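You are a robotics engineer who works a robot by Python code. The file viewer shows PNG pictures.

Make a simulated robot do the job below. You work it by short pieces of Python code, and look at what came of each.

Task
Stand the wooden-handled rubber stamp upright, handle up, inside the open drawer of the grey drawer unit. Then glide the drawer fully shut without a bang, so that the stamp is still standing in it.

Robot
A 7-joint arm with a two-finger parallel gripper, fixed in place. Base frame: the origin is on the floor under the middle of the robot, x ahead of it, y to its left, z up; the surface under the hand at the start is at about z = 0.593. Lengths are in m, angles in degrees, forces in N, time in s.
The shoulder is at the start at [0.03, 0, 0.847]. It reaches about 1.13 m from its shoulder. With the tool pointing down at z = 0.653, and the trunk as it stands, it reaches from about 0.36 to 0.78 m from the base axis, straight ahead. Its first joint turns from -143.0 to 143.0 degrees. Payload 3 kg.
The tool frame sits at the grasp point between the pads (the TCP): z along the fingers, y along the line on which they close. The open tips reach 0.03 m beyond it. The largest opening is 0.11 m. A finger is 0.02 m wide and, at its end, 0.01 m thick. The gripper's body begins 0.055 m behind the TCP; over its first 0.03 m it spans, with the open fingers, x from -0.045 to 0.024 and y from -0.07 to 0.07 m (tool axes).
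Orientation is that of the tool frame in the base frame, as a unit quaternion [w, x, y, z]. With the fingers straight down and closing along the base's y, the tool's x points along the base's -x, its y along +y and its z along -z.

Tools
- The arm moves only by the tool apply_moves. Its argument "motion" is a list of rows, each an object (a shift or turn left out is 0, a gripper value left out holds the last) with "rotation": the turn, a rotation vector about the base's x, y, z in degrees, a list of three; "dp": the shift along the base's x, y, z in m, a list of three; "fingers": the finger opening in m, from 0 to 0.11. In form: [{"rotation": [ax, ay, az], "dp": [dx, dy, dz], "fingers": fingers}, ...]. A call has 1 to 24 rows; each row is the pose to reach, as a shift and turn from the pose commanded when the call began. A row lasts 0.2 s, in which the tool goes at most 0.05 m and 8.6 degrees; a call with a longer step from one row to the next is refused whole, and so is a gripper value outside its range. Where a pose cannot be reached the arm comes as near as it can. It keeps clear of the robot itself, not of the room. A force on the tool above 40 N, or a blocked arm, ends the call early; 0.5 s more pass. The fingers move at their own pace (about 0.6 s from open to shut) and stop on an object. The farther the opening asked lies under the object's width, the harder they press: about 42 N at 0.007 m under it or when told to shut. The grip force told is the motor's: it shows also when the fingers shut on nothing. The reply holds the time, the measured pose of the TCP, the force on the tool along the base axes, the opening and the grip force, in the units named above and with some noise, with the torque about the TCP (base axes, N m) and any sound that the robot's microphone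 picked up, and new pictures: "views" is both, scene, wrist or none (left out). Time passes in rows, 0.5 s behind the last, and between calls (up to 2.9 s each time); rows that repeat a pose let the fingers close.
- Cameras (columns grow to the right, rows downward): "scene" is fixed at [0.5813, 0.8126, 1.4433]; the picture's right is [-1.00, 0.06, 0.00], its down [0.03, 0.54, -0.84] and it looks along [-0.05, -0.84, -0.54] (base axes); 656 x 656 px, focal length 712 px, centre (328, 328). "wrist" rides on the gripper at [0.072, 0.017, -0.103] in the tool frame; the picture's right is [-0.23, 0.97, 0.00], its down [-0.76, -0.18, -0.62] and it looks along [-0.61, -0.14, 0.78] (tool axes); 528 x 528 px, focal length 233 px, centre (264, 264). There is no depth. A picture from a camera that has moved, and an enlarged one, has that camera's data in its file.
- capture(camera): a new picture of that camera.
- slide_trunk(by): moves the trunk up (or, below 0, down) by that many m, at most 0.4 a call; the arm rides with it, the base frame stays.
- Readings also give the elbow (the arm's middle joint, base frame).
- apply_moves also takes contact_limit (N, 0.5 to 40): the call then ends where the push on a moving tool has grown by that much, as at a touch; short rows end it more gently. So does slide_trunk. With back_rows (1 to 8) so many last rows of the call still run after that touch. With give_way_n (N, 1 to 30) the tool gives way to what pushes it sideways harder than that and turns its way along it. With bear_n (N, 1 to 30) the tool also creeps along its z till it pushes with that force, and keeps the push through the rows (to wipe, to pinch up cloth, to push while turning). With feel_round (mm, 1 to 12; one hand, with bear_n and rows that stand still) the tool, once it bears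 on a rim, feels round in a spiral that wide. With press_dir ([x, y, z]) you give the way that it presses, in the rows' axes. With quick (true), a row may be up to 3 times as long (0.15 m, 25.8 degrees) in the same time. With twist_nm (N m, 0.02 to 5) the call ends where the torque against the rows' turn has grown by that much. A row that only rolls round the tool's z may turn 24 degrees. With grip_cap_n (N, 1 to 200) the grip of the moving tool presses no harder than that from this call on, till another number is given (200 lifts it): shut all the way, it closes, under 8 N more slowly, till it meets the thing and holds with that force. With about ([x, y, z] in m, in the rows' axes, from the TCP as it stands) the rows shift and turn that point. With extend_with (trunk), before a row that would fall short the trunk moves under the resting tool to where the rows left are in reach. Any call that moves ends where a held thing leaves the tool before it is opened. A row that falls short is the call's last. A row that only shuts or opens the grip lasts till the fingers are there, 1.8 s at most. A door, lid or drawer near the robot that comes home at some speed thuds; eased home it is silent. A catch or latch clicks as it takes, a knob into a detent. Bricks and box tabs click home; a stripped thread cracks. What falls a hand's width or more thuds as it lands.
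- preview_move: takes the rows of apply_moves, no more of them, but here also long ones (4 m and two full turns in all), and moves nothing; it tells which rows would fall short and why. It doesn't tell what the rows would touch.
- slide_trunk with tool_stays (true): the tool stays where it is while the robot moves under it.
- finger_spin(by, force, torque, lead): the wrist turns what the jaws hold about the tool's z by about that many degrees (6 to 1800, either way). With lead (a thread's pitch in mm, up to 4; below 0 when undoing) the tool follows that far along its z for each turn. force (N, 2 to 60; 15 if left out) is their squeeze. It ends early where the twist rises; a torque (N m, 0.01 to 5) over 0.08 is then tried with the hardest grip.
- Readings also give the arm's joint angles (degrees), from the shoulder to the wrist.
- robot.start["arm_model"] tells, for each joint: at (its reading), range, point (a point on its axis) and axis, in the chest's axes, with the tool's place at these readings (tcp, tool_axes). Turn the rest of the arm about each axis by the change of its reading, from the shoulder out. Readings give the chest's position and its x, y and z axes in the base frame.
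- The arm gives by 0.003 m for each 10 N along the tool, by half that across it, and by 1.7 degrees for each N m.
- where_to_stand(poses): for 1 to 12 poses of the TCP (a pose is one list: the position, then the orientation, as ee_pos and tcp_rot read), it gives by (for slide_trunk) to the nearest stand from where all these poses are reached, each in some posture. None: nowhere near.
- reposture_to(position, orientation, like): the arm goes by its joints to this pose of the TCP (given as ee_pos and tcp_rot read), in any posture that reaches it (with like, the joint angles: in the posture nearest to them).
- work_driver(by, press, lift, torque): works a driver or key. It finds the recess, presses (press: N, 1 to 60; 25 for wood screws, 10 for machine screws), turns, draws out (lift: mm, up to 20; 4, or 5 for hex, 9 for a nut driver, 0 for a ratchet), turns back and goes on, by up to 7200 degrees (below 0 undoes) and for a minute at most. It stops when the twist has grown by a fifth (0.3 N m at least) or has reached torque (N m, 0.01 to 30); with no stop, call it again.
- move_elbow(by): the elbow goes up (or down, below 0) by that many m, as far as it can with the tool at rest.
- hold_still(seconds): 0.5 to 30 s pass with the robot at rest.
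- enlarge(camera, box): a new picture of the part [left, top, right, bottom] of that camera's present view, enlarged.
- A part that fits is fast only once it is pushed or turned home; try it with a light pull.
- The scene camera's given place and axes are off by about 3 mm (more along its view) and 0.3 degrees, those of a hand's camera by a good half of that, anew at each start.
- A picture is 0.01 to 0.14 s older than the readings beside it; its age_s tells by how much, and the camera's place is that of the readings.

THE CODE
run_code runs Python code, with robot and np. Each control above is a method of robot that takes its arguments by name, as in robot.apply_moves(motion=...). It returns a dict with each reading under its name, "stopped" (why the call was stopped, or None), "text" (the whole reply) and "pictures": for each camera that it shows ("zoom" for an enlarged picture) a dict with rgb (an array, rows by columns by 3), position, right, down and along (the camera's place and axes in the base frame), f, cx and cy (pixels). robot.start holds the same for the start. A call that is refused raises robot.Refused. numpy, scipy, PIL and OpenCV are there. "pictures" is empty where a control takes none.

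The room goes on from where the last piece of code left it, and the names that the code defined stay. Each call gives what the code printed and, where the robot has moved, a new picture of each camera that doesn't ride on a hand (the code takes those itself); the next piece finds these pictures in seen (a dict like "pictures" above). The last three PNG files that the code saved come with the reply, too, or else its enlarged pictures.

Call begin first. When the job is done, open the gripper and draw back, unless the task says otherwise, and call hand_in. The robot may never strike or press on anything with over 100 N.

Request:
begin()

```text
The code runs in /workdir/runs/start0.
time: 0.0
ee_pos: [0.4979, -0.0945, 1.1111]
tcp_rot: [0.0, 0.0, 1.0, 0.001]
force: [0.0, 0.0, 0.5]
ft_torque: [0.0, 0.01, 0.01]
finger_gap: 0.1099
grasp_force: 0.0
joint angles: [1.9, 4.9, 6.8, 18.6, -13.1, 30.1, -5.5]
elbow: [0.262, -0.0731, 1.4029]
trunk travel left (down, up): [-0.225, 0.265]
chest position: [-0.0002, -0.0004, 0.9303]
chest axes: [[1.0, 0.0, -0.0005], [0.0, 1.0, 0.0], [0.0005, 0.0, 1.0]]
at 0 s; pictures: scene
```

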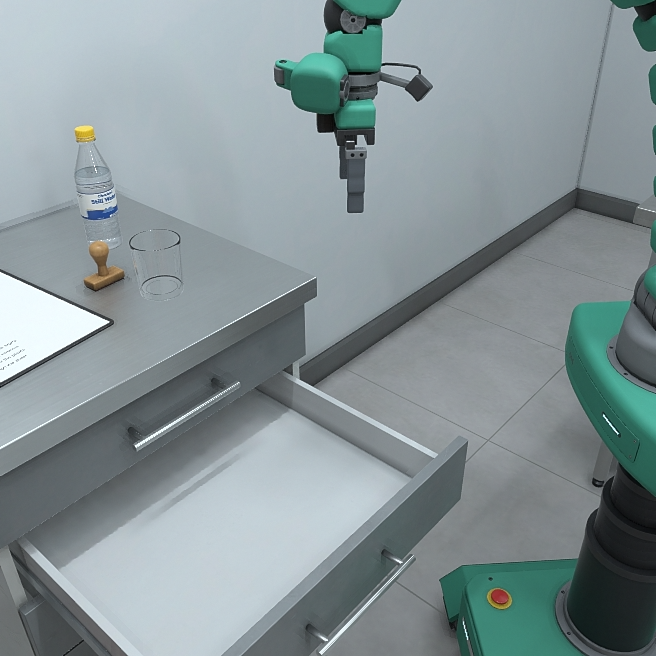

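```python
from PIL import Image
print(robot.start.keys())
print(robot.start['text'])
print(robot.start['arm_model'])
def save(p,n):
    Image.fromarray(np.asarray(p['rgb']).astype(np.uint8)).save(n)
def info(p):
    return {k:v for k,v in p.items() if k!='rgb'}
r=robot.capture(camera='wrist')
w0=r['pictures']['wrist']; print(info(w0)); save(w0,'w0.png')
s0=robot.start['pictures']['scene']; print(info(s0))
r=robot.enlarge(camera='scene',box=[50,110,210,310])
z0=r['pictures']['zoom']; print(info(z0)); save(z0,'z0.png')
```

```text
dict_keys(['stopped', 'text', 'time', 'ee_pos', 'tcp_rot', 'force', 'ft_torque', 'finger_gap', 'grasp_force', 'joint angles', 'elbow', 'trunk travel left (down, up)', 'chest position', 'chest axes', 'pictures', 'arm_model'])
time: 0.0
ee_pos: [0.4979, -0.0945, 1.1111]
tcp_rot: [0.0, 0.0, 1.0, 0.001]
force: [0.0, 0.0, 0.5]
ft_torque: [0.0, 0.01, 0.01]
finger_gap: 0.1099
grasp_force: 0.0
joint angles: [1.9, 4.9, 6.8, 18.6, -13.1, 30.1, -5.5]
elbow: [0.262, -0.0731, 1.4029]
trunk travel left (down, up): [-0.225, 0.265]
chest position: [-0.0002, -0.0004, 0.9303]
chest axes: [[1.0, 0.0, -0.0005], [0.0, 1.0, 0.0], [0.0005, 0.0, 1.0]]
{'at': [1.93, 4.9, 6.76, 18.64, -13.07, 30.1, -5.49], 'range': [[-141.0, 141.0], [-24.0, 37.0], [-36.0, 36.0], [-17.0, 37.0], [-164.0, 164.0], [-39.0, 39.0], [-172.0, 172.0]], 'point': [[0.0296, 0.0, -0.0835], [0.0479, -0.0006, 0.1441], [0.084, -0.0103, 0.2829], [0.2627, -0.0719, 0.4745], [0.3343, -0.0788, 0.4749], [0.4954, -0.0943, 0.3773], [0.4954, -0.0943, 0.3173]], 'axis': [[0.0005, 0.0, -1.0], [0.1011, 2.9983, 0.0], [1.9335, -0.0652, -0.5071], [0.368, 3.8789, 0.9047], [0.9954, -0.0958, 0.0059], [0.2875, 2.9862, 0.0004], [0.0005, 0.0001, -1.0]], 'slides': [False, False, False, False, False, False, False], 'tcp': [0.4955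, -0.0943, 0.1823], 'tool_axes': [[-1.0, 0.0002, -0.0005], [0.0002, 1.0, 0.0001], [0.0005, 0.0001, -1.0]]}
{'position': array([ 0.424 , -0.0785,  1.2149]), 'right': array([ 0.2279,  0.9737, -0.001 ]), 'down': array([ 0.7615, -0.1776,  0.6234]), 'along': array([ 0.6069, -0.1428, -0.7819]), 'f': 232.9, 'cx': 264.0, 'cy': 264.0, 'age_s': 0.024}
{'position': array([0.5813, 0.8126, 1.4433]), 'right': array([-0.998 ,  0.0638,  0.    ]), 'down': array([ 0.0345,  0.5406, -0.8406]), 'along': array([-0.0536, -0.8388, -0.5417]), 'f': 712.4, 'cx': 328.0, 'cy': 328.0, 'age_s': 0.045}
{'position': array([0.5813, 0.8126, 1.4433]), 'right': array([-0.998 ,  0.0638,  0.    ]), 'down': array([ 0.0345,  0.5406, -0.8406]), 'along': array([-0.0536, -0.8388, -0.5417]), 'f': 2336.8, 'cx': 977.4, 'cy': 715.0, 'age_s': 0.045}
at 0 s; pictures: w0.png, z0.png
```

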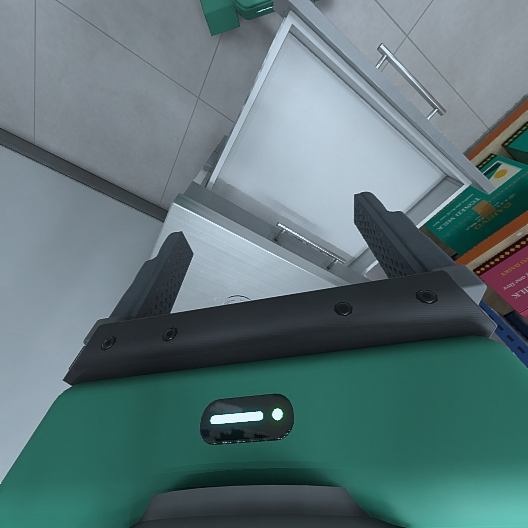

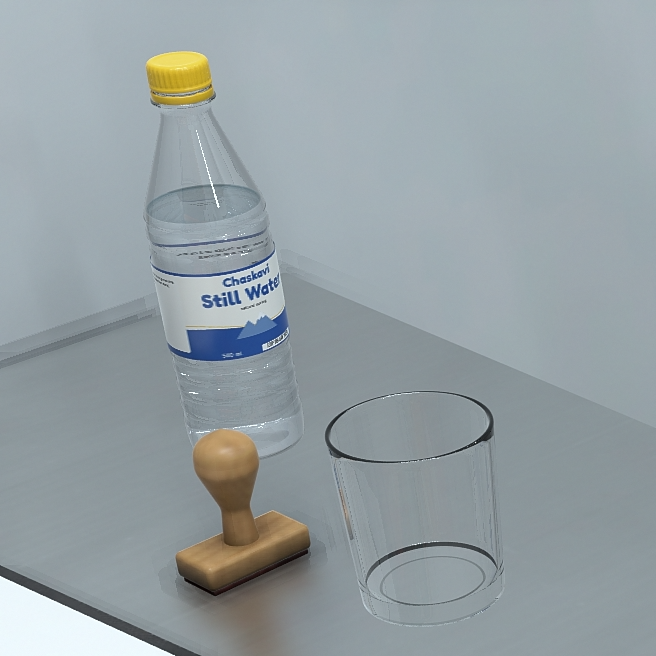

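```python
def ray(p,u,v):
    d=np.array(p['along'])+np.array(p['right'])*(u-p['cx'])/p['f']+np.array(p['down'])*(v-p['cy'])/p['f']
    return np.array(p['position']),d/np.linalg.norm(d)
def tri(*obs):
    A=np.zeros((3,3));b=np.zeros(3);R=[]
    for p,u,v in obs:
        o,d=ray(p,u,v);M=np.eye(3)-np.outer(d,d);A+=M;b+=M@o;R.append((o,M))
    x=np.linalg.solve(A,b)
    return x.round(4),[round(float(np.linalg.norm(M@(x-o))),4) for o,M in R]
def onz(p,u,v,z):
    o,d=ray(p,u,v);return (o+d*(z-o[2])/d[2]).round(4)
def proj(p,x):
    d=np.array(x)-np.array(p['position']);z=d@np.array(p['along'])
    return np.array([p['cx']+p['f']*(d@np.array(p['right']))/z,p['cy']+p['f']*(d@np.array(p['down']))/z]).round(1)
print(tri((s0,316,279),(w0,172,203)))
print('upper handle',tri((s0,239,384),(w0,277,225)),tri((s0,136,447),(w0,345,262)))
print('lower handle',tri((s0,412,558),(w0,380,46)))
r=robot.enlarge(camera='wrist',box=[140,0,500,360]); zw=r['pictures']['zoom']; save(zw,'zw.png')
r=robot.enlarge(camera='scene',box=[200,250,500,550]); z1=r['pictures']['zoom']; save(z1,'z1.png')
r=robot.enlarge(camera='scene',box=[0,356,300,656]); z2=r['pictures']['zoom']; save(z2,'z2.png')
```

```text
(array([ 0.5387, -0.2583,  0.8559]), [0.0059, 0.0059])
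upper handle (array([ 0.6717, -0.1066,  0.7539]), [0.0075, 0.0075]) (array([0.8098, 0.037 , 0.758 ]), [0.0067, 0.0067])
lower handle (array([0.423 , 0.1448, 0.6172]), [0.0044, 0.0044])
at 0 s; pictures: zw.png, z1.png, z2.png
```

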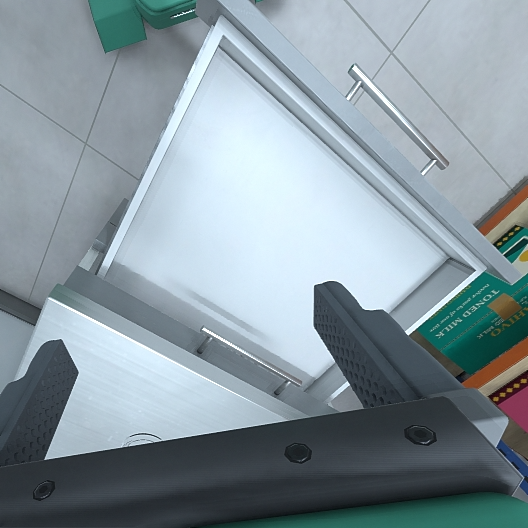

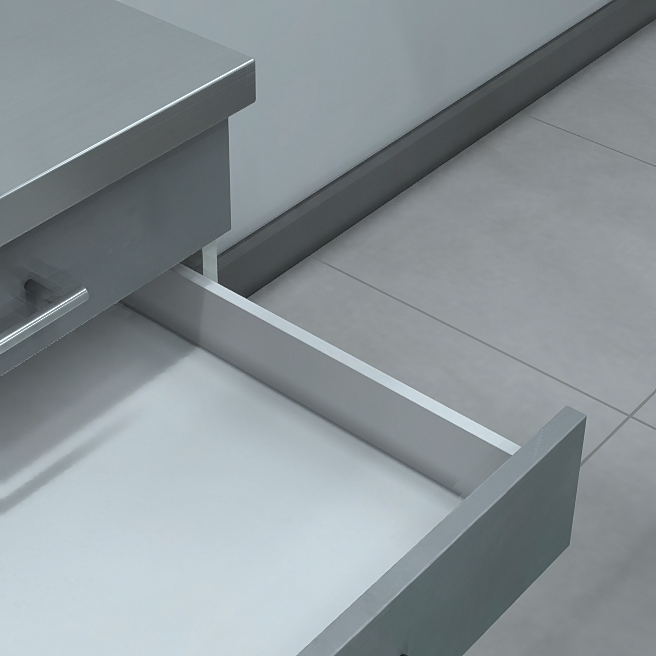

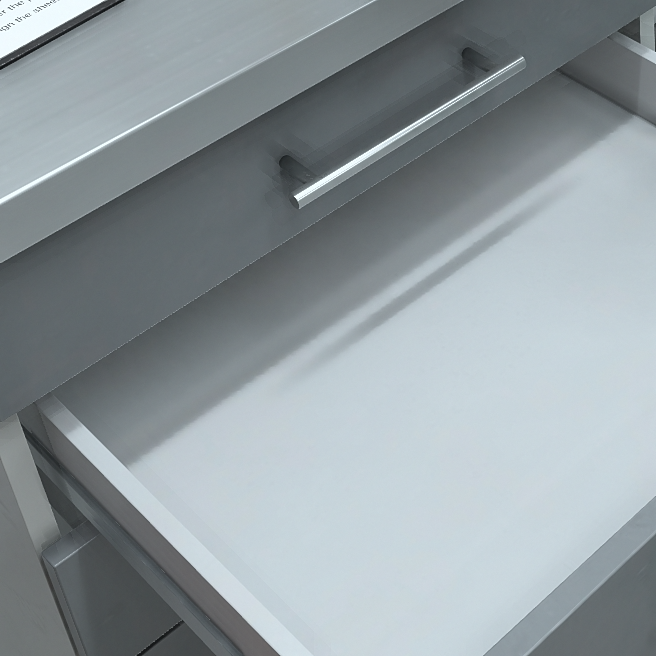

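```python
for z in (0.84,0.85,0.86):
    print(z,'stamp',onz(z0,245,560,z),'glass',onz(z0,433,590,z),'bottle',onz(z0,245,430,z),'corner',onz(s0,316,279,z),'edge',onz(s0,0,449,z),'back',onz(z0,280,275,z),'clip',onz(s0,114,322,z))
print('front corner',tri((z1,567,407),(zw,197,12)))
print('side wall front',tri((z1,515,451),(zw,222,20)))
print('floor corner',tri((z1,464,497),(zw,220,47)))
print('floor', onz(z1,464,497,0.593), onz(z1,120,303,0.593))
print(robot.where_to_stand(poses=[[0.87,-0.25,0.92,0,0,1,0]])['text'])
print(robot.preview_move(motion=[{'dp':[0.1,0,0]},{'dp':[0.2,0,0]},{'dp':[0.3,0,0]},{'dp':[0.35,-0.1,0]},{'dp':[0.35,-0.15,-0.19]}])['text'])
```

```text
0.84 stamp [ 0.9002 -0.2981  0.84  ] glass [ 0.7963 -0.2593  0.84  ] bottle [ 0.9316 -0.4577  0.84  ] corner [ 0.5325 -0.2809  0.84  ] edge [0.9442 0.1283 0.84  ] back [ 0.9554 -0.6973  0.84  ] clip [ 0.8588 -0.1607  0.84  ]
0.85 stamp [ 0.895  -0.2797  0.85  ] glass [ 0.7928 -0.2416  0.85  ] bottle [ 0.9258 -0.4366  0.85  ] corner [ 0.5333 -0.2628  0.85  ] edge [0.9382 0.1397 0.85  ] back [ 0.9492 -0.6723  0.85  ] clip [ 0.8542 -0.1446  0.85  ]
0.86 stamp [ 0.8897 -0.2613  0.86  ] glass [ 0.7892 -0.2238  0.86  ] bottle [ 0.92   -0.4156  0.86  ] corner [ 0.5341 -0.2447  0.86  ] edge [0.9322 0.151  0.86  ] back [ 0.943  -0.6473  0.86  ] clip [ 0.8496 -0.1285  0.86  ]
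front corner (array([ 0.3295, -0.0411,  0.6763]), [0.014, 0.014])
side wall front (array([ 0.355 , -0.0165,  0.6582]), [0.0019, 0.0019])
floor corner (array([ 0.3803, -0.0186,  0.612 ]), [0.0106, 0.0106])
floor [ 0.3867 -0.0379  0.593 ] [ 0.6531 -0.296   0.593 ]
by: None
would fall short: row 2, 3, 4, 5 (row 2: joint 6 at its end (1 is at the shoulder); short by 0.022 m and 0.0 degrees; no clear posture reaches the last pose from here; it does with the tool turned by [0.0, -30.0, 0.0] degrees about the base axes; with extend_with the robot looks for a place from which the rows are in reach)
at 0 s; pictures: scene
```

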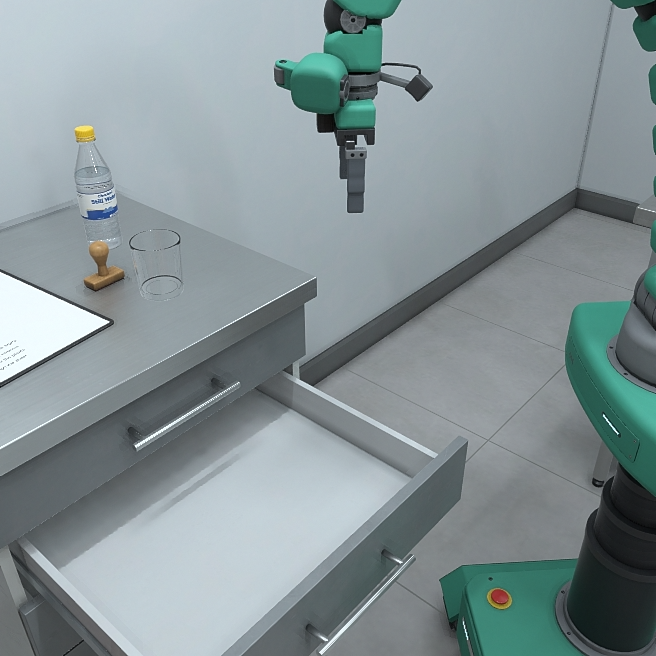

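```python
from scipy.spatial.transform import Rotation as Rot
def q2R(q): return Rot.from_quat([q[1],q[2],q[3],q[0]])
def R2q(R):
    q=R.as_quat(); return [float(q[3]),float(q[0]),float(q[1]),float(q[2])]
R0=q2R([0,0,1,0])
def ori(az,tilt,roll=0):
    # tool z leans by tilt toward azimuth az; roll about tool z
    return Rot.from_euler('z',az,degrees=True)*Rot.from_euler('y',-tilt,degrees=True)*R0*Rot.from_euler('z',roll,degrees=True)
for roll in (0,180):
  for az in (10,-17,-45,-70):
    out=[]
    for t in (15,20,25,30,35,40,50):
        r=robot.where_to_stand(poses=[[0.893,-0.275,0.915]+R2q(ori(az,t,roll))])
        out.append((t,r['text'].replace('\n',' ')))
    print(roll,az,out)
r=robot.enlarge(camera='scene',box=[240,0,460,220]); zh=r['pictures']['zoom']; save(zh,'zh.png')
```

```text
0 10 [(15, 'by: None'), (20, 'by: None'), (25, 'by: None'), (30, 'by: None'), (35, 'by: None'), (40, 'by: 0.1'), (50, 'by: 0.1')]
0 -17 [(15, 'by: None'), (20, 'by: None'), (25, 'by: None'), (30, 'by: None'), (35, 'by: 0.2'), (40, 'by: 0.2'), (50, 'by: 0.1')]
0 -45 [(15, 'by: None'), (20, 'by: None'), (25, 'by: None'), (30, 'by: None'), (35, 'by: None'), (40, 'by: 0.1'), (50, 'by: 0.1')]
0 -70 [(15, 'by: None'), (20, 'by: None'), (25, 'by: None'), (30, 'by: None'), (35, 'by: None'), (40, 'by: None'), (50, 'by: None')]
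180 10 [(15, 'by: None'), (20, 'by: None'), (25, 'by: None'), (30, 'by: None'), (35, 'by: None'), (40, 'by: 0.1'), (50, 'by: 0.1')]
180 -17 [(15, 'by: None'), (20, 'by: None'), (25, 'by: None'), (30, 'by: None'), (35, 'by: None'), (40, 'by: 0.2'), (50, 'by: 0.1')]
180 -45 [(15, 'by: None'), (20, 'by: None'), (25, 'by: None'), (30, 'by: None'), (35, 'by: None'), (40, 'by: 0.1'), (50, 'by: 0.1')]
180 -70 [(15, 'by: None'), (20, 'by: None'), (25, 'by: None'), (30, 'by: None'), (35, 'by: None'), (40, 'by: None'), (50, 'by: None')]
at 0 s; pictures: scene, zh.png
```

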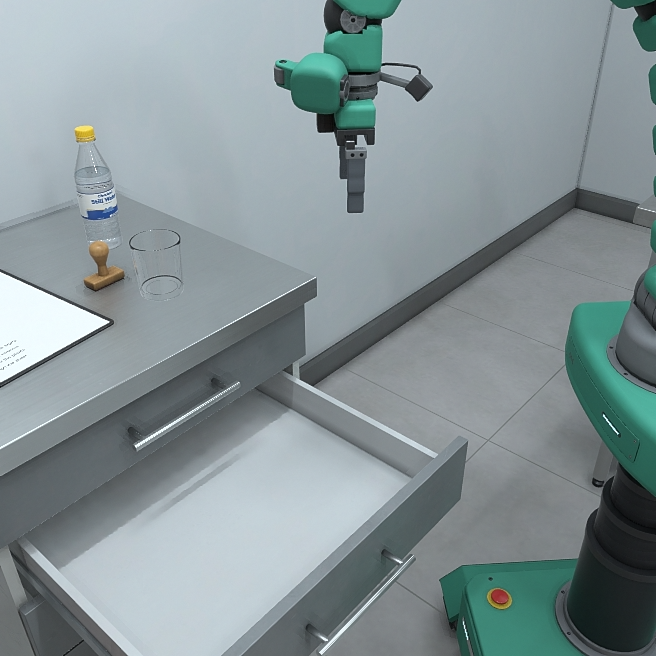

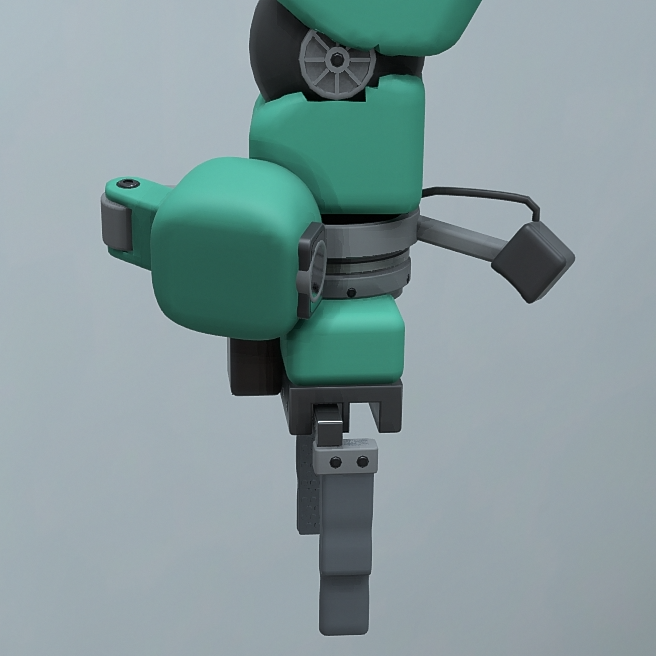

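```python
ST={'r':robot.start}
def upd(r):
    ST['r']=r; return r
def cur():
    r=ST['r']; return np.array(r['ee_pos'],float), q2R(r['tcp_rot'])
CMD={'p':np.array(robot.start['ee_pos'],float),'R':q2R(robot.start['tcp_rot'])}
def brief(r):
    p,R=np.array(r['ee_pos']),q2R(r['tcp_rot'])
    print('t',r['time'],'stopped',r['stopped'],'pos',p,'z',R.as_matrix()[:,2].round(3),'y',R.as_matrix()[:,1].round(3),'F',r['force'],'T',r['ft_torque'],'gap',r['finger_gap'],r['grasp_force'],'\n  J',r['joint angles'],'elbow',r['elbow'],'trunk',r['trunk travel left (down, up)'])
    for l in r['text'].split('\n'):
        if not l.startswith(('time','ee_pos','tcp_rot','force:','ft_torque','finger_gap','grasp_force','joint angles','elbow','trunk travel','chest')): print('  |',l)
def rows_to(p,R,step=0.03,dstep=6,p0=None,Ra=None):
    p0=CMD['p'] if p0 is None else p0; Ra=CMD['R'] if Ra is None else Ra
    dp=np.array(p)-p0; rv=(R*Ra.inv()).as_rotvec(degrees=True)
    n=max(1,int(np.ceil(max(np.linalg.norm(dp)/step,np.linalg.norm(rv)/dstep))))
    return [{'dp':[float(a) for a in dp*(i/n)],'rotation':[float(a) for a in rv*(i/n)]} for i in range(1,n+1)]
def sync():
    CMD['p'],CMD['R']=cur()
def prev(p,R,**k):
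    rows=rows_to(p,R,**k)
    if len(rows)>24: rows=[rows[int(round(i))] for i in np.linspace(0,len(rows)-1,24)]
    t=robot.preview_move(motion=rows)['text']; return t
def go(p=None,R=None,step=0.03,dstep=6,quiet=False,**kw):
    p=CMD['p'].copy() if p is None else np.array(p,float); R=CMD['R'] if R is None else R
    while True:
        rows=rows_to(p,R,step,dstep); last=len(rows)<=24
        rows=rows[:24]
        r=upd(robot.apply_moves(motion=rows,**kw))
        pe=CMD['p']+np.array(rows[-1]['dp']); Re=Rot.from_rotvec(rows[-1]['rotation'],degrees=True)*CMD['R']
        pm,Rm=cur()
        err=np.linalg.norm(pm-pe); ea=np.degrees((Rm*Re.inv()).magnitude())
        if r['stopped'] or err>0.006 or ea>2.5:
            sync(); print('!! off',err,ea); brief(r); return r
        CMD['p'],CMD['R']=pe,Re
        if last: break
    if not quiet: brief(r)
    return r
def cap(c,n=None):
    p=robot.capture(camera=c)['pictures'][c]
    if n: save(p,n)
    return p
def zoom(c,box,n=None):
    p=robot.enlarge(camera=c,box=[int(b) for b in box])['pictures']['zoom']
    if n: save(p,n)
    return p
print(prev(CMD['p'],ori(0,0,90)))
r=go(R=ori(0,0,-90),dstep=8)
zh1=zoom('scene',[240,0,460,220],'zh1.png'); hp1=cur()
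w1=cap('wrist','w1.png')
```

```text
every row is in reach
t 3.6 stopped None pos [ 0.4951 -0.0942  1.1117] z [ 0.    -0.003 -1.   ] y [-1.  0.  0.] F [-1.1, 0.9, 0.0] T [-0.02, 0.01, -0.01] gap 0.1099 0.2 
  J [-11.7, 3.9, 15.7, 17.8, -30.9, 31.5, -88.0] elbow [0.2603, -0.1027, 1.3896] trunk [-0.225, 0.265]
  | joints allow a turn about the tool's z of: [290.0, -90.0]
at 4 s; pictures: scene, zh1.png, w1.png
```

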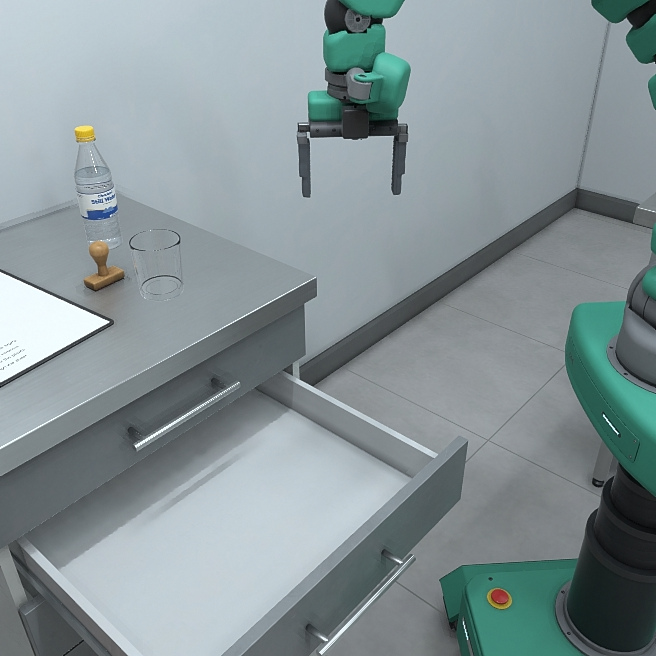

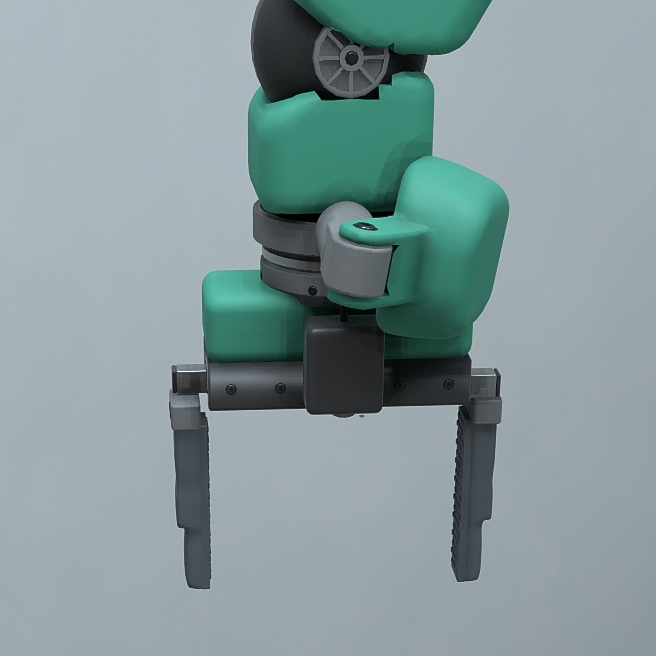

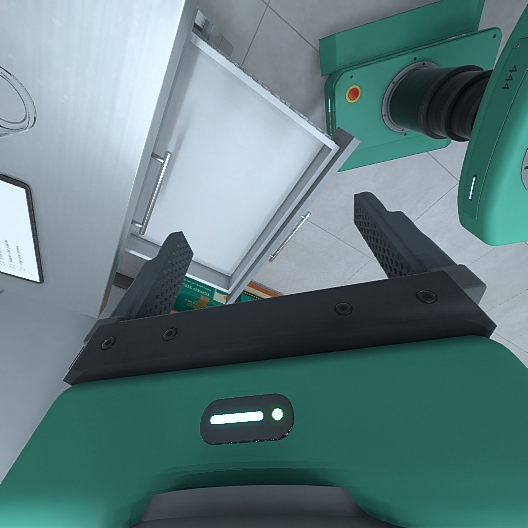

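```python
def totool(p,pose):
    P,R=pose; Ri=R.inv(); q=dict(p)
    q['position']=Ri.apply(np.array(p['position'])-P)
    for k in('right','down','along'): q[k]=Ri.apply(np.array(p[k]))
    return q
hp0=(np.array(robot.start['ee_pos']),q2R(robot.start['tcp_rot']))
a=totool(zh,hp0); b=totool(zh1,hp1)
print('screw',tri((a,128,184),(b,365,227)))
print('grey end low',tri((a,104,248),(b,355,298)))
print('housing low',tri((a,215,338),(b,480,325)))
print('housing top',tri((a,215,160),(b,490,180)))
print('finger tip',tri((a,345,635),(b,468,580)))
print('black box',tri((a,232,393),(b,378,412)))
print('corner',tri((s0,316,279),(w0,172,203)))
print('uh1',tri((s0,239,384),(w0,277,225),(w1,169,153)),'uh2',tri((s0,136,447),(w0,345,262),(w1,141,235)))
print('uh1 wrist only',tri((w0,277,225),(w1,169,153)),tri((w0,345,262),(w1,141,235)))
print('lh1',tri((s0,412,558),(w0,380,46),(w1,309,213)),'lh2',tri((w0,443,113),(w1,271,261)))
print('clip',tri((s0,114,322),(w1,30,184)))
zw1=zoom('wrist',[100,0,400,300],'zw1.png')
```

```text
screw (array([-0.0806,  0.0054, -0.1355]), [0.0003, 0.0003])
grey end low (array([-0.091 ,  0.0014, -0.1106]), [0.0009, 0.0009])
housing low (array([-0.048 ,  0.057 , -0.0878]), [0.0003, 0.0003])
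housing top (array([-0.0484,  0.0564, -0.1498]), [0.0053, 0.0053])
finger tip (array([0.0048, 0.0656, 0.0406]), [0.0028, 0.0028])
black box (array([-0.0398,  0.0171, -0.0517]), [0.0012, 0.0012])
corner (array([ 0.5387, -0.2583,  0.8559]), [0.0059, 0.0059])
uh1 (array([ 0.6716, -0.1053,  0.7553]), [0.0078, 0.0075, 0.0014]) uh2 (array([0.8108, 0.0377, 0.7597]), [0.0083, 0.0053, 0.0035])
uh1 wrist only (array([ 0.6609, -0.1076,  0.7859]), [0.0013, 0.0013]) (array([0.803 , 0.0316, 0.7759]), [0.0002, 0.0002])
lh1 (array([0.4233, 0.1456, 0.6184]), [0.0045, 0.0045, 0.0011]) lh2 (array([0.5578, 0.2576, 0.6599]), [0.0012, 0.0012])
clip (array([ 0.8506, -0.1271,  0.8628]), [0.0023, 0.0023])
at 4 s; pictures: zw1.png
```

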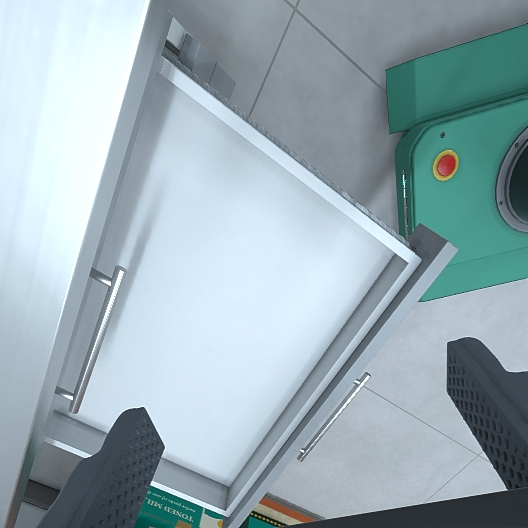

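```python
r=go(R=ori(0,0,0),dstep=8,quiet=True)
print(prev([0.72,-0.17,1.12],ori(-25,35,0)))
r=go([0.72,-0.17,1.12],ori(-25,35,0))
w2=cap('wrist','w2.png'); hp2=cur(); s2=cap('scene')
```

```text
every row is in reach
t 8.5 stopped None pos [ 0.7195 -0.1702  1.1177] z [ 0.517 -0.241 -0.821] y [ 0.422  0.907 -0.001] F [-0.2, 0.8, -0.9] T [-0.03, -0.01, 0.03] gap 0.1099 0.1 
  J [9.7, 10.7, 0.7, 14.9, -11.4, 18.3, 18.1] elbow [0.3654, -0.064, 1.3523] trunk [-0.225, 0.265]
  | joints allow a turn about the tool's z of: [160.0, -190.0]
at 8 s; pictures: scene, w2.png
```

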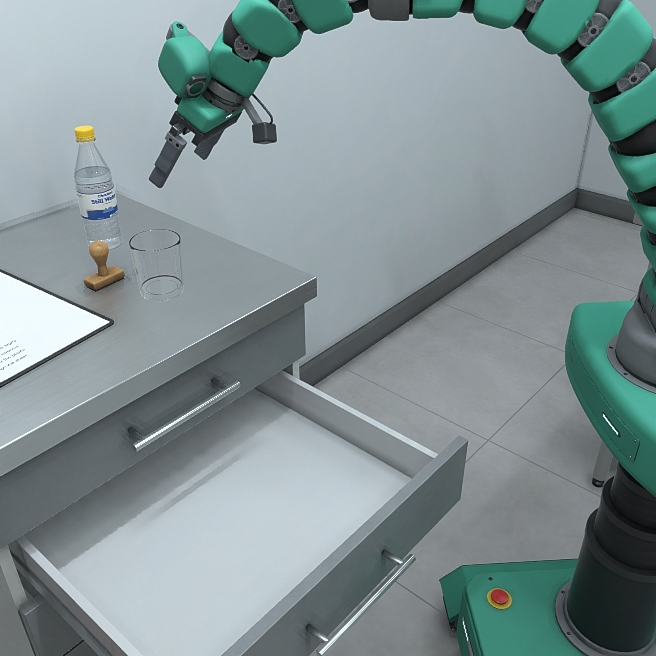

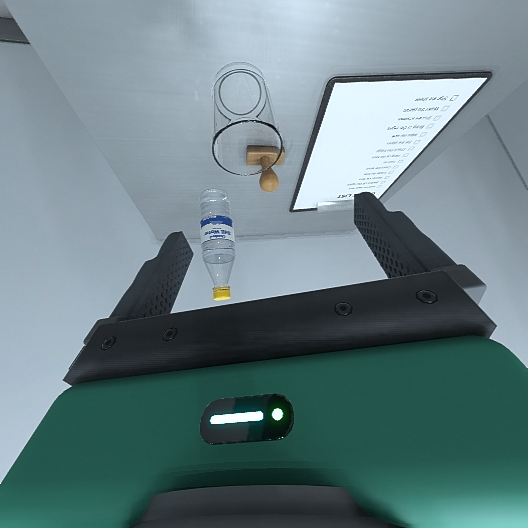

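```python
zw2=zoom('wrist',[180,50,340,210],'zw2.png')
zs2=zoom('scene',[130,90,240,200],'zs2.png')
print(prev([0.78,-0.03,1.05],ori(-45,40,0)))
r=go([0.78,-0.03,1.05],ori(-45,40,0))
w3=cap('wrist','w3.png'); hp3=cur(); s3=cap('scene')
```

```text
every row is in reach
t 10.1 stopped None pos [ 0.7791 -0.0296  1.0496] z [ 0.451 -0.461 -0.764] y [ 0.711  0.703 -0.004] F [-0.2, 0.3, 0.3] T [-0.02, -0.02, 0.02] gap 0.1099 0.0 
  J [13.4, 15.4, -15.2, 10.1, -14.2, 22.4, 61.8] elbow [0.4352, 0.0625, 1.2695] trunk [-0.225, 0.265]
  | joints allow a turn about the tool's z of: [110.0, -230.0]
at 10 s; pictures: scene, zw2.png, zs2.png, w3.png
```

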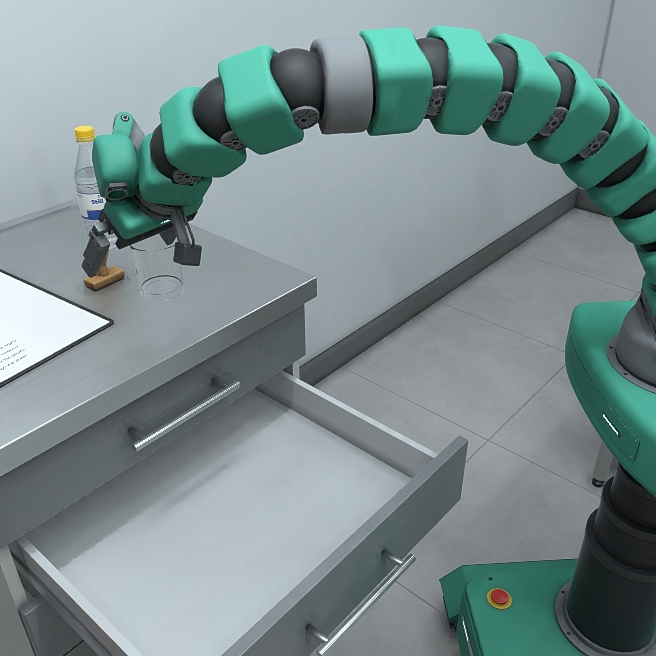

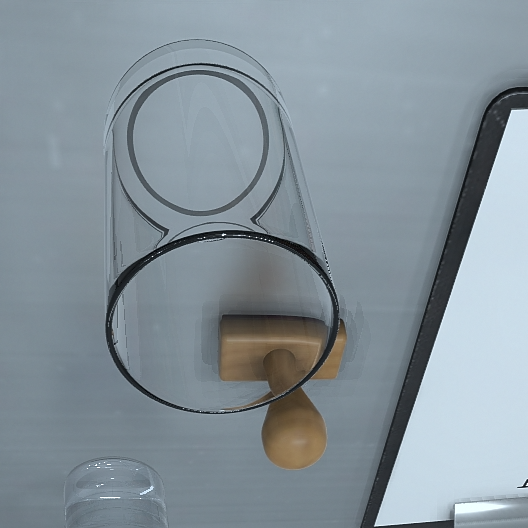

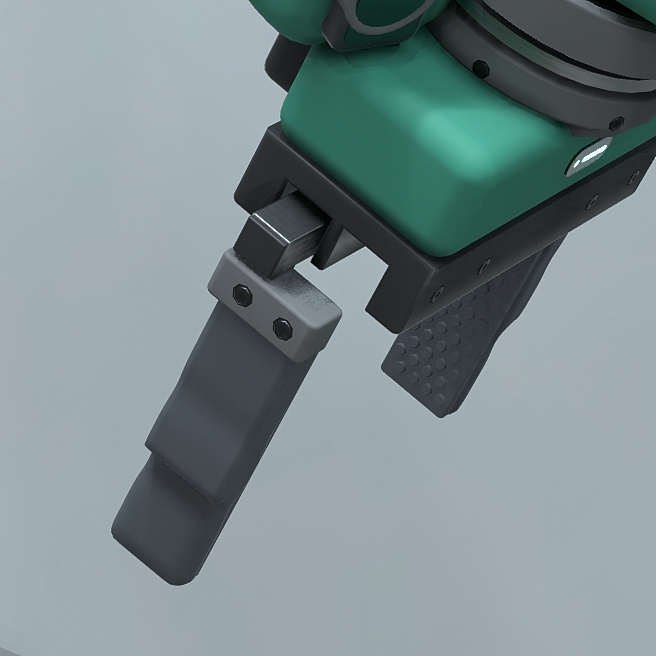

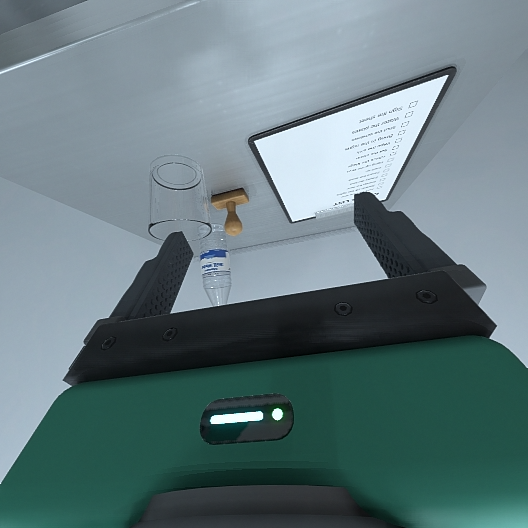

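```python
zw3=zoom('wrist',[140,130,270,260],'zw3.png')
print(prev([0.72,-0.30,1.09],ori(10,40,0)))
r=go([0.74,-0.15,1.10],ori(-20,40,0),quiet=True)
r=go([0.73,-0.32,1.08],ori(10,40,0))
w4=cap('wrist','w4.png'); hp4=cur(); s4=cap('scene')
```

```text
every row is in reach
t 13.3 stopped None pos [ 0.7269 -0.3207  1.0805] z [ 0.631  0.115 -0.767] y [-0.178  0.984  0.001] F [-0.3, 0.2, -0.9] T [-0.01, 0.0, 0.0] gap 0.1099 0.1 
  J [-2.4, 16.3, 22.3, 4.9, 2.8, 25.0, -51.4] elbow [0.3791, -0.2125, 1.2575] trunk [-0.225, 0.265]
  | joints allow a turn about the tool's z of: [220.0, -120.0]
at 13 s; pictures: scene, zw3.png, w4.png
```

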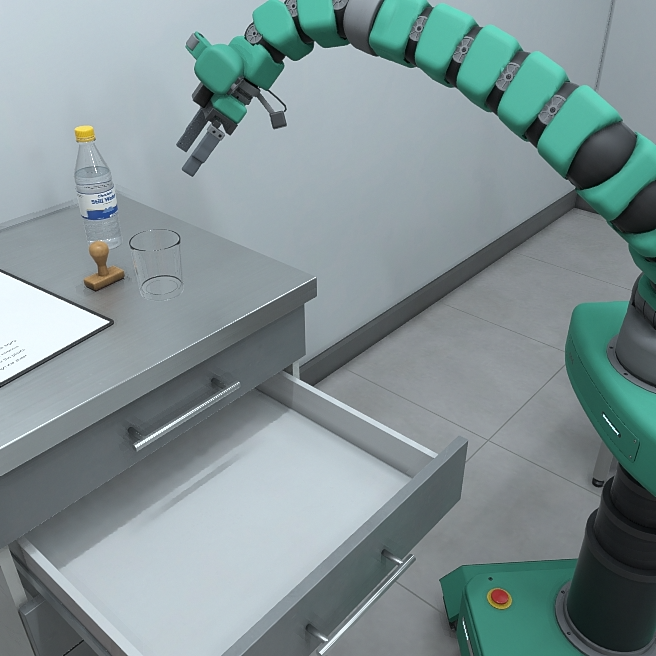

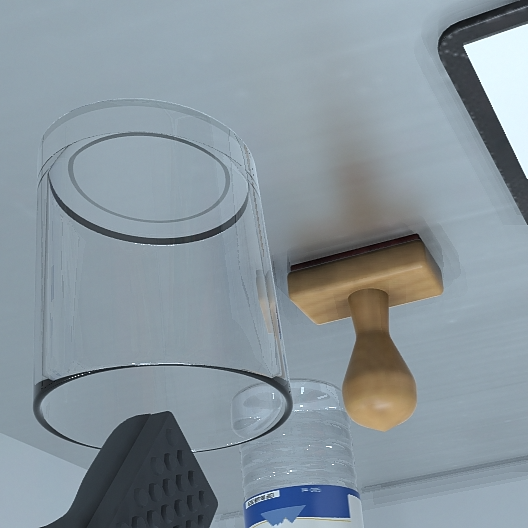

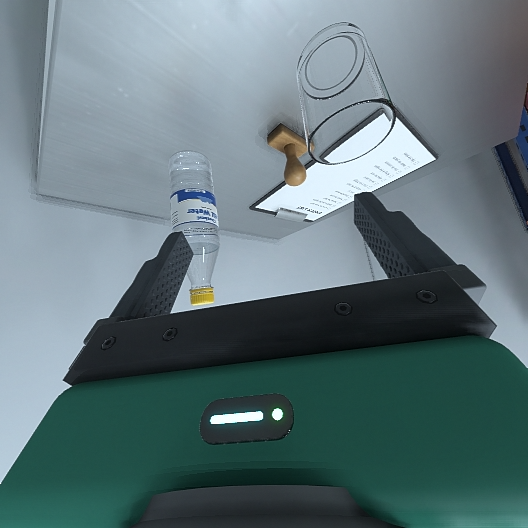

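```python
zw4=zoom('wrist',[245,15,415,185],'zw4.png')
print('knob',tri((zw2,294,437),(zw3,379,393),(w4,295,175)))
print('knob+scene',tri((zw2,294,437),(zw3,379,393),(w4,295,175),(z0,226,460)))
k=tri((zw2,294,437),(zw3,379,393),(w4,295,175))[0]
print(proj(z0,k),proj(zw4,k))
print('cap',tri((w2,221,294),(w4,202,297)),tri((w2,221,294),(w4,202,297),(z0,180,72)))
print('paper corner',tri((zw2,511,109),(zw3,463,44)))
```

```text
knob (array([ 0.8939, -0.2575,  0.9326]), [0.0022, 0.0012, 0.0012])
knob+scene (array([ 0.8923, -0.2564,  0.9296]), [0.0055, 0.0026, 0.0027, 0.0105])
[209.7 435.6] [153.1 498.9]
cap (array([ 0.9162, -0.4046,  1.0792]), [0.0015, 0.0015]) (array([ 0.9153, -0.4032,  1.0762]), [0.0048, 0.0018, 0.0065])
paper corner (array([ 0.8642, -0.1274,  0.8733]), [0.0007, 0.0007])
at 13 s; pictures: zw4.png
```

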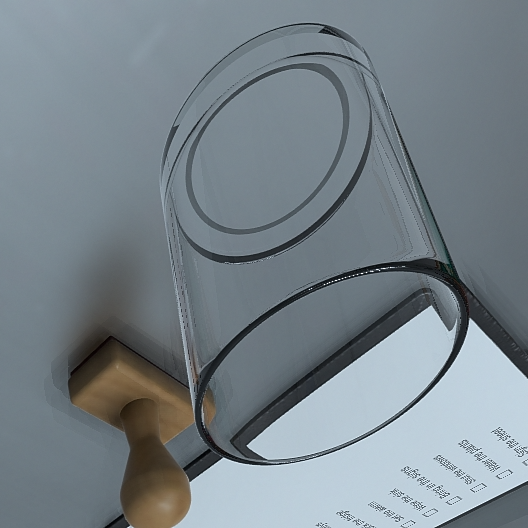

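```python
from scipy.optimize import least_squares
Pw=lambda hp:hp
V={'zw':(zw,hp0),'w0':(w0,hp0),'zw1':(zw1,hp1),'w1':(w1,hp1),'w2':(w2,hp2),'zw2':(zw2,hp2),'w3':(w3,hp3),'zw3':(zw3,hp3),'w4':(w4,hp4),'zw4':(zw4,hp4),
   's0':(s0,None),'z0':(z0,None),'z1':(z1,None),'z2':(z2,None)}
OB={'knob':[('zw2',294,437),('zw3',379,393),('zw4',155,497),('z0',226,460)],
 'cap':[('w2',221,294),('w4',202,297),('z0',180,77)],
 'paper':[('zw2',511,109),('zw3',463,44),('zw4',432,305),('s0',109,321)],
 'uh1':[('zw',202,330),('zw1',122,267),('z2',524,62)],
 'uh2':[('zw',301,383),('zw1',73,412),('z2',297,203)],
 'lh1':[('zw',353,68),('zw1',367,374),('s0',412,558)],
 'lh2':[('zw',444,167),('zw1',300,459)],
 'fc_out':[('zw1',459,249),('z1',586,416)],
 'fc_in':[('zw1',419,224),('z1',567,407),('zw',197,10)],
 'corner':[('zw',48,297),('z1',254,60)],
 'ring':[('zw2',198,143),('zw3',149,177),('zw4',268,149),('z0',433,583)],
}
def corr(p,hp,x):
    q=dict(p)
    if hp is None: dR=Rot.from_rotvec(x[0:3]); dt=x[3:6]
    else: dR=Rot.from_rotvec(hp[1].apply(x[6:9])); dt=hp[1].apply(x[9:12])
    q['position']=np.array(p['position'])+dt
    for k in('right','down','along'): q[k]=dR.apply(np.array(p[k]))
    return q
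def projf(p,x):
    d=np.array(x)-np.array(p['position']);z=d@np.array(p['along'])
    return np.array([p['cx']+p['f']*(d@np.array(p['right']))/z,p['cy']+p['f']*(d@np.array(p['down']))/z])
# hand points seen by the scene camera
HOB=[(zh,hp0,(0,0.064,0.03),345,635),(zh1,hp1,(-0.01,0.06,0.03),466,581),(zh1,hp1,(-0.01,-0.06,0.03),200,588),(zs2,hp2,(0,0.064,0.03),143,563),(zs2,hp2,(0,-0.055,0.03),411,394)]
def BA():
    names=list(OB)
    X0=[tri(*[(V[v][0],u,w) for v,u,w in OB[n]])[0] for n in names]
    def f(x):
        res=list(x[0:3]/np.radians(0.4))+list(x[3:6]/0.004)+list(x[6:9]/np.radians(0.2))+list(x[9:12]/0.002)
        C={k:corr(*V[k],x) for k in V}
        for i,n in enumerate(names):
            for v,u,w in OB[n]:
                c=C[v]; s=(0.0012 if V[v][1] is None else 0.004)*c['f']
                res+=list((projf(c,x[12+3*i:15+3*i])-[u,w])/s)
        for p,hp,t,u,w in HOB:
            c=corr(p,None,x); res+=list((projf(c,hp[0]+hp[1].apply(t))-[u,w])/(0.002*c['f']))
        return np.array(res)
    s=least_squares(f,np.r_[np.zeros(12),np.ravel(X0)],loss='soft_l1')
    x=s.x; print('scene',np.degrees(x[:3]).round(2),x[3:6].round(4),'wrist',np.degrees(x[6:9]).round(2),x[9:12].round(4))
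    P={n:x[12+3*i:15+3*i] for i,n in enumerate(names)}
    for n in names: print(n,P[n].round(4),[(v,tuple((projf(corr(*V[v],x),P[n])-[u,w]).round(0))) for v,u,w in OB[n]])
    print(s.fun[-2*len(HOB):].round(1))
    return x[:12],P
XC,P=BA()
C=lambda k:corr(*V[k],XC)
rim={'zw2':[(107,325),(225,231),(340,318),(215,413),(140,258),(310,258),(140,388),(305,381)],'zw3':[(33,408),(160,364),(293,403),(240,443),(70,440)],'zw4':[(195,420),(250,464),(469,305),(420,262),(300,300),(380,425)],'z0':[(324,438),(495,422),(410,391),(410,462)]}
def frim(y):
    res=[]
    for v in rim:
        for u,w in rim[v]:
            o,d=ray(C(v),u,w); q=o+d*(y[2]-o[2])/d[2]; res.append(np.linalg.norm(q[:2]-y[:2])-y[3])
    return res
s=least_squares(frim,[0.79,-0.23,0.96,0.04]); print('rim',s.x.round(4),np.round(s.fun,3))
```

```text
scene [-0.27 -0.51 -0.  ] [ 0.0011 -0.001   0.0031] wrist [ 0.05  0.1  -0.09] [ 0.0002 -0.0015  0.0001]
knob [ 0.8933 -0.2589  0.9313] [('zw2', (np.float64(2.0), np.float64(-5.0))), ('zw3', (np.float64(-0.0), np.float64(2.0))), ('zw4', (np.float64(-1.0), np.float64(-0.0))), ('z0', (np.float64(0.0), np.float64(-1.0)))]
cap [ 0.92   -0.4072  1.0779] [('w2', (np.float64(1.0), np.float64(-1.0))), ('w4', (np.float64(-0.0), np.float64(1.0))), ('z0', (np.float64(1.0), np.float64(0.0)))]
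paper [ 0.8635 -0.1298  0.8725] [('zw2', (np.float64(-3.0), np.float64(1.0))), ('zw3', (np.float64(1.0), np.float64(6.0))), ('zw4', (np.float64(4.0), np.float64(-9.0))), ('s0', (np.float64(-1.0), np.float64(1.0)))]
uh1 [ 0.6717 -0.1072  0.7592] [('zw', (np.float64(0.0), np.float64(-3.0))), ('zw1', (np.float64(-1.0), np.float64(-0.0))), ('z2', (np.float64(-0.0), np.float64(-0.0)))]
uh2 [0.8125 0.0354 0.7602] [('zw', (np.float64(1.0), np.float64(0.0))), ('zw1', (np.float64(0.0), np.float64(-1.0))), ('z2', (np.float64(-0.0), np.float64(-0.0)))]
lh1 [0.4269 0.141  0.6227] [('zw', (np.float64(0.0), np.float64(0.0))), ('zw1', (np.float64(-0.0), np.float64(-0.0))), ('s0', (np.float64(0.0), np.float64(-0.0)))]
lh2 [0.5613 0.2633 0.6477] [('zw', (np.float64(-0.0), np.float64(-0.0))), ('zw1', (np.float64(-0.0), np.float64(0.0)))]
fc_out [ 0.3131 -0.0269  0.6887] [('zw1', (np.float64(-2.0), np.float64(-0.0))), ('z1', (np.float64(1.0), np.float64(-0.0)))]
fc_in [ 0.3398 -0.0501  0.6777] [('zw1', (np.float64(12.0), np.float64(7.0))), ('z1', (np.float64(-24.0), np.float64(1.0))), ('zw', (np.float64(-5.0), np.float64(-0.0)))]
corner [ 0.5398 -0.2557  0.8667] [('zw', (np.float64(0.0), np.float64(-0.0))), ('z1', (np.float64(-0.0), np.float64(-0.0)))]
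ring [ 0.7932 -0.2248  0.8752] [('zw2', (np.float64(2.0), np.float64(-2.0))), ('zw3', (np.float64(-2.0), np.float64(-1.0))), ('zw4', (np.float64(-1.0), np.float64(3.0))), ('z0', (np.float64(2.0), np.float64(-0.0)))]
[-0.8 -0.5  0.7 -0.4  0.7  0.   0.1  0.  -0.3  0.4]
rim [ 0.795  -0.2254  0.9618  0.0394] [ 0.    -0.001 -0.     0.002  0.    -0.001  0.001  0.001  0.    -0.001
  0.001 -0.001 -0.001 -0.001 -0.     0.001  0.001 -0.003 -0.001 -0.
  0.002  0.     0.001]
at 13 s; pictures: none, as the robot has not moved
```

```python
def box(x0,x1,y0,y1,z0,z1,s=0.006):
    g=np.meshgrid(*[np.linspace(a,b,max(2,int((b-a)/s)+1)) for a,b in((x0,x1),(y0,y1),(z0,z1))]); return np.stack([a.ravel() for a in g],1)
def hand(gap):
    h=gap/2
    return {'fing':np.vstack([box(-.01,.01,h,h+.013,-.04,.03),box(-.01,.01,-h-.013,-h,-.04,.03),box(-.013,.013,h,h+.016,-.07,-.035),box(-.013,.013,-h-.016,-h,-.07,-.035)]),
     'body':box(-.024,.024,-.058,.058,-.10,-.053),'bb':box(-.045,-.024,-.018,.018,-.088,-.05),
     'cam':np.vstack([box(.058,.097,0,.038,-.128,-.088),box(.03,.07,0,.025,-.135,-.11)]),
     'hous':np.vstack([box(-.072,-.005,.025,.085,-.158,-.086),box(-.097,-.03,-.018,.03,-.14,-.105)]),'wrist':box(-.042,.042,-.042,.042,-.22,-.10)}
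def dcyl(Q,c,r,zt):
    a=np.maximum(np.linalg.norm(Q[:,:2]-c,axis=1)-r,0); b=np.maximum(Q[:,2]-zt,0); return np.hypot(a,b).min()
KN=np.array([0.8933,-0.2589,0.931])
def clear(p,R,gap):
    o={}
    for k,H in hand(gap).items():
        Q=p+R.apply(H); o[k]=round(float(min(dcyl(Q,[0.795,-0.2254],0.041,0.963),dcyl(Q,[0.92,-0.407],0.035,1.09),Q[:,2].min()-0.867)),3)
    return o
for roll in (0,180):
  for az in (30,20,10,-40,-50,-55,-60,-65,-70):
    for t in (35,40,45,50,55,60):
        R=ori(az,t,roll); p=KN-R.apply([0,0,0.015]); c=clear(p,R,0.06)
        if min(c.values())>0.008:
            by=robot.where_to_stand(poses=[list(map(float,p))+R2q(R)])['text']
            if 'None' not in by: print(roll,az,t,by,min(c.values()),c)
```

```text
0 -40 35 by: 0.2 0.009 {'fing': 0.014, 'body': 0.01, 'bb': 0.054, 'cam': 0.009, 'hous': 0.064, 'wrist': 0.038}
at 13 s; pictures: scene
```

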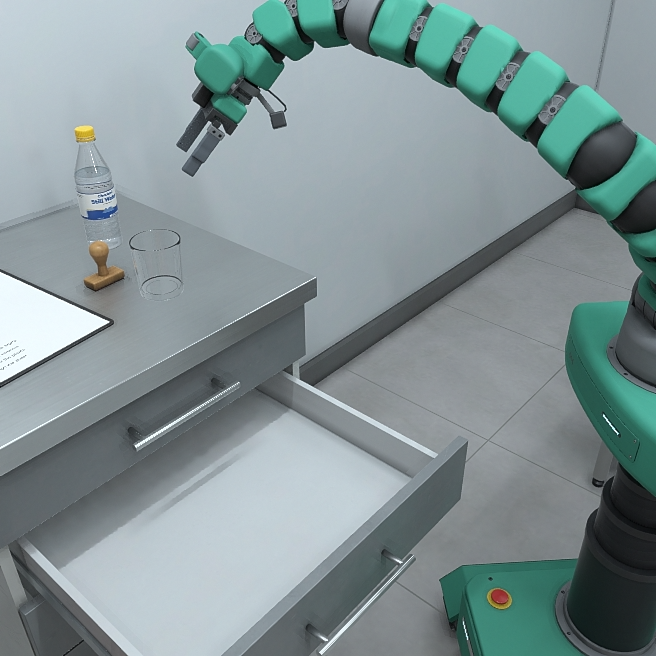

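```python
AM=robot.start['arm_model']
def fk(J,chest):
    R=np.eye(3);t=np.zeros(3);pts=[]
    for i in range(7):
        ax=np.array(AM['axis'][i]);pt=np.array(AM['point'][i])
        pts.append(R@pt+t+chest)
        Ri=Rot.from_rotvec(ax*np.radians(J[i]-AM['at'][i])).as_matrix()
        t=t+R@(pt-Ri@pt);R=R@Ri
    return R@np.array(AM['tcp'])+t+chest, Rot.from_matrix(R@np.array(AM['tool_axes']).T), np.array(pts)
r=ST['r']; print(fk(r['joint angles'],np.array(r['chest position']))[0],r['ee_pos'],R2q(fk(r['joint angles'],np.array(r['chest position']))[1]),r['tcp_rot'])
print('clearance table (rows az, cols tilt 25..60)')
for roll in (0,180):
  print('roll',roll)
  for az in range(40,-90,-10):
    row=[]
    for t in (25,28,31,34,37,40,45,50,55,60):
        R=ori(az,t,roll); p=KN-R.apply([0,0,0.019]); c=clear(p,R,0.055)
        by=robot.where_to_stand(poses=[list(map(float,p))+R2q(R)])['text'] if min(c.values())>0.005 else 'None'
        k=min(c,key=c.get)
        row.append('%2d%s%s'%(c[k]*1000,k[0:2],' - ' if 'None' in by else '*'+by[4:].strip()[-2:]))
    print('%4d'%az,' '.join(row))
```

```text
[ 0.7169918  -0.25728868  0.99642661] [0.7269, -0.3207, 1.0805] [0.34072952399066453, -0.08424208968745593, 0.9358478829779455, 0.03154998782699145] [0.34, -0.084, 0.936, 0.031]
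clearance table (rows az, cols tilt 25..60)
roll 0
  40 14fi -  12fi -  10fi -   8fi -   7fi -   5fi -   2bo -   0bo -   0bo -   0bo - 
  30 14fi -  11fi -   9fi -   6fi -   4fi -   1fi -   0fi -   0fi -   0fi -   0fi - 
  20 15fi -  13fi -  10fi -   7fi -   4fi -   2fi -   0fi -   0fi -   0fi -   0fi - 
  10 19fi -  17fi -  12ca -   8ca -   3ca -   0ca -   0ca -   0fi -   0fi -   0fi - 
   0 24bo -  17ca -  10ca -   3ca -   0ca -   0ca -   0ca -   0bo -   0fi -   0fi - 
 -10 24ca -  17ca -  10ca*.2  2ca -   0ca -   0ca -   0ca -   0bo -   0fi -   0fi - 
 -20 24ca -  17ca -  10ca*.2  2ca -   0ca -   0ca -   0ca -   0bo -   0bo -   0fi - 
 -30 24ca -  17ca -  10ca*.2  3ca -   0ca -   0ca -   0ca -   0bo -   0fi -   0fi - 
 -40 23bo -  20bo -  17bo -  13ca*.2 10ca*.2  6ca*.2  2bo -   0bo -   0fi -   0fi - 
 -50 18fi -  15fi -  13fi -  10fi -   7fi -   4fi -   2fi -   0fi -   0fi -   0fi - 
 -60 15fi -  12fi -   9fi -   7fi -   4fi -   1fi -   0fi -   0fi -   0fi -   0fi - 
 -70 14fi -  11fi -   9fi -   7fi -   4fi -   2fi -   0fi -   0fi -   0fi -   0fi - 
 -80 15fi -  13fi -  11fi -   9fi -   8fi -   7fi -   2bo -   0bo -   0bo -   0bo - 
roll 180
  40 11ho -  11ho -  10fi -   8fi -   7fi -   5fi -   2bo -   0bo -   0bo -   0bo - 
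  30 14fi -  11fi -   9fi -   6fi -   4fi -   1fi -   0fi -   0fi -   0fi -   0fi - 
  20 14bb -  10bb -   8bb -   6bb -   4fi -   2fi -   0fi -   0fi -   0fi -   0fi - 
  10 12bb -   8bb -   4bb -   0bb -   0bb -   0bb -   0bb -   0fi -   0fi -   0fi - 
   0 12bb -   8bb -   4bb -   0bb -   0bb -   0bb -   0bb -   0bo -   0fi -   0fi - 
 -10 12bb -   8bb -   4bb -   0bb -   0bb -   0bb -   0bb -   0bo -   0fi -   0fi - 
 -20 12bb -   8bb -   4bb -   0bb -   0bb -   0bb -   0bb -   0bo -   0bo -   0fi - 
 -30 12bb -   8bb -   4bb -   0bb -   0bb -   0bb -   0bb -   0bo -   0fi -   0fi - 
 -40 12bb -   8bb -   4bb -   0bb -   0bb -   0bb -   0bb -   0bo -   0fi -   0fi - 
 -50 12bb -   8bb -   4bb -   0bb -   0bb -   0bb -   0bb -   0fi -   0fi -   0fi - 
 -60 15fi -  12fi -   9fi -   7fi -   4fi -   1fi -   0fi -   0fi -   0fi -   0fi - 
 -70 14fi -  11fi -   9fi -   7fi -   4fi -   2fi -   0fi -   0fi -   0fi -   0fi - 
 -80 15fi -  13fi -  11fi -   9fi -   8fi -   7fi -   2bo -   0bo -   0bo -   0bo -
at 13 s; pictures: scene
```

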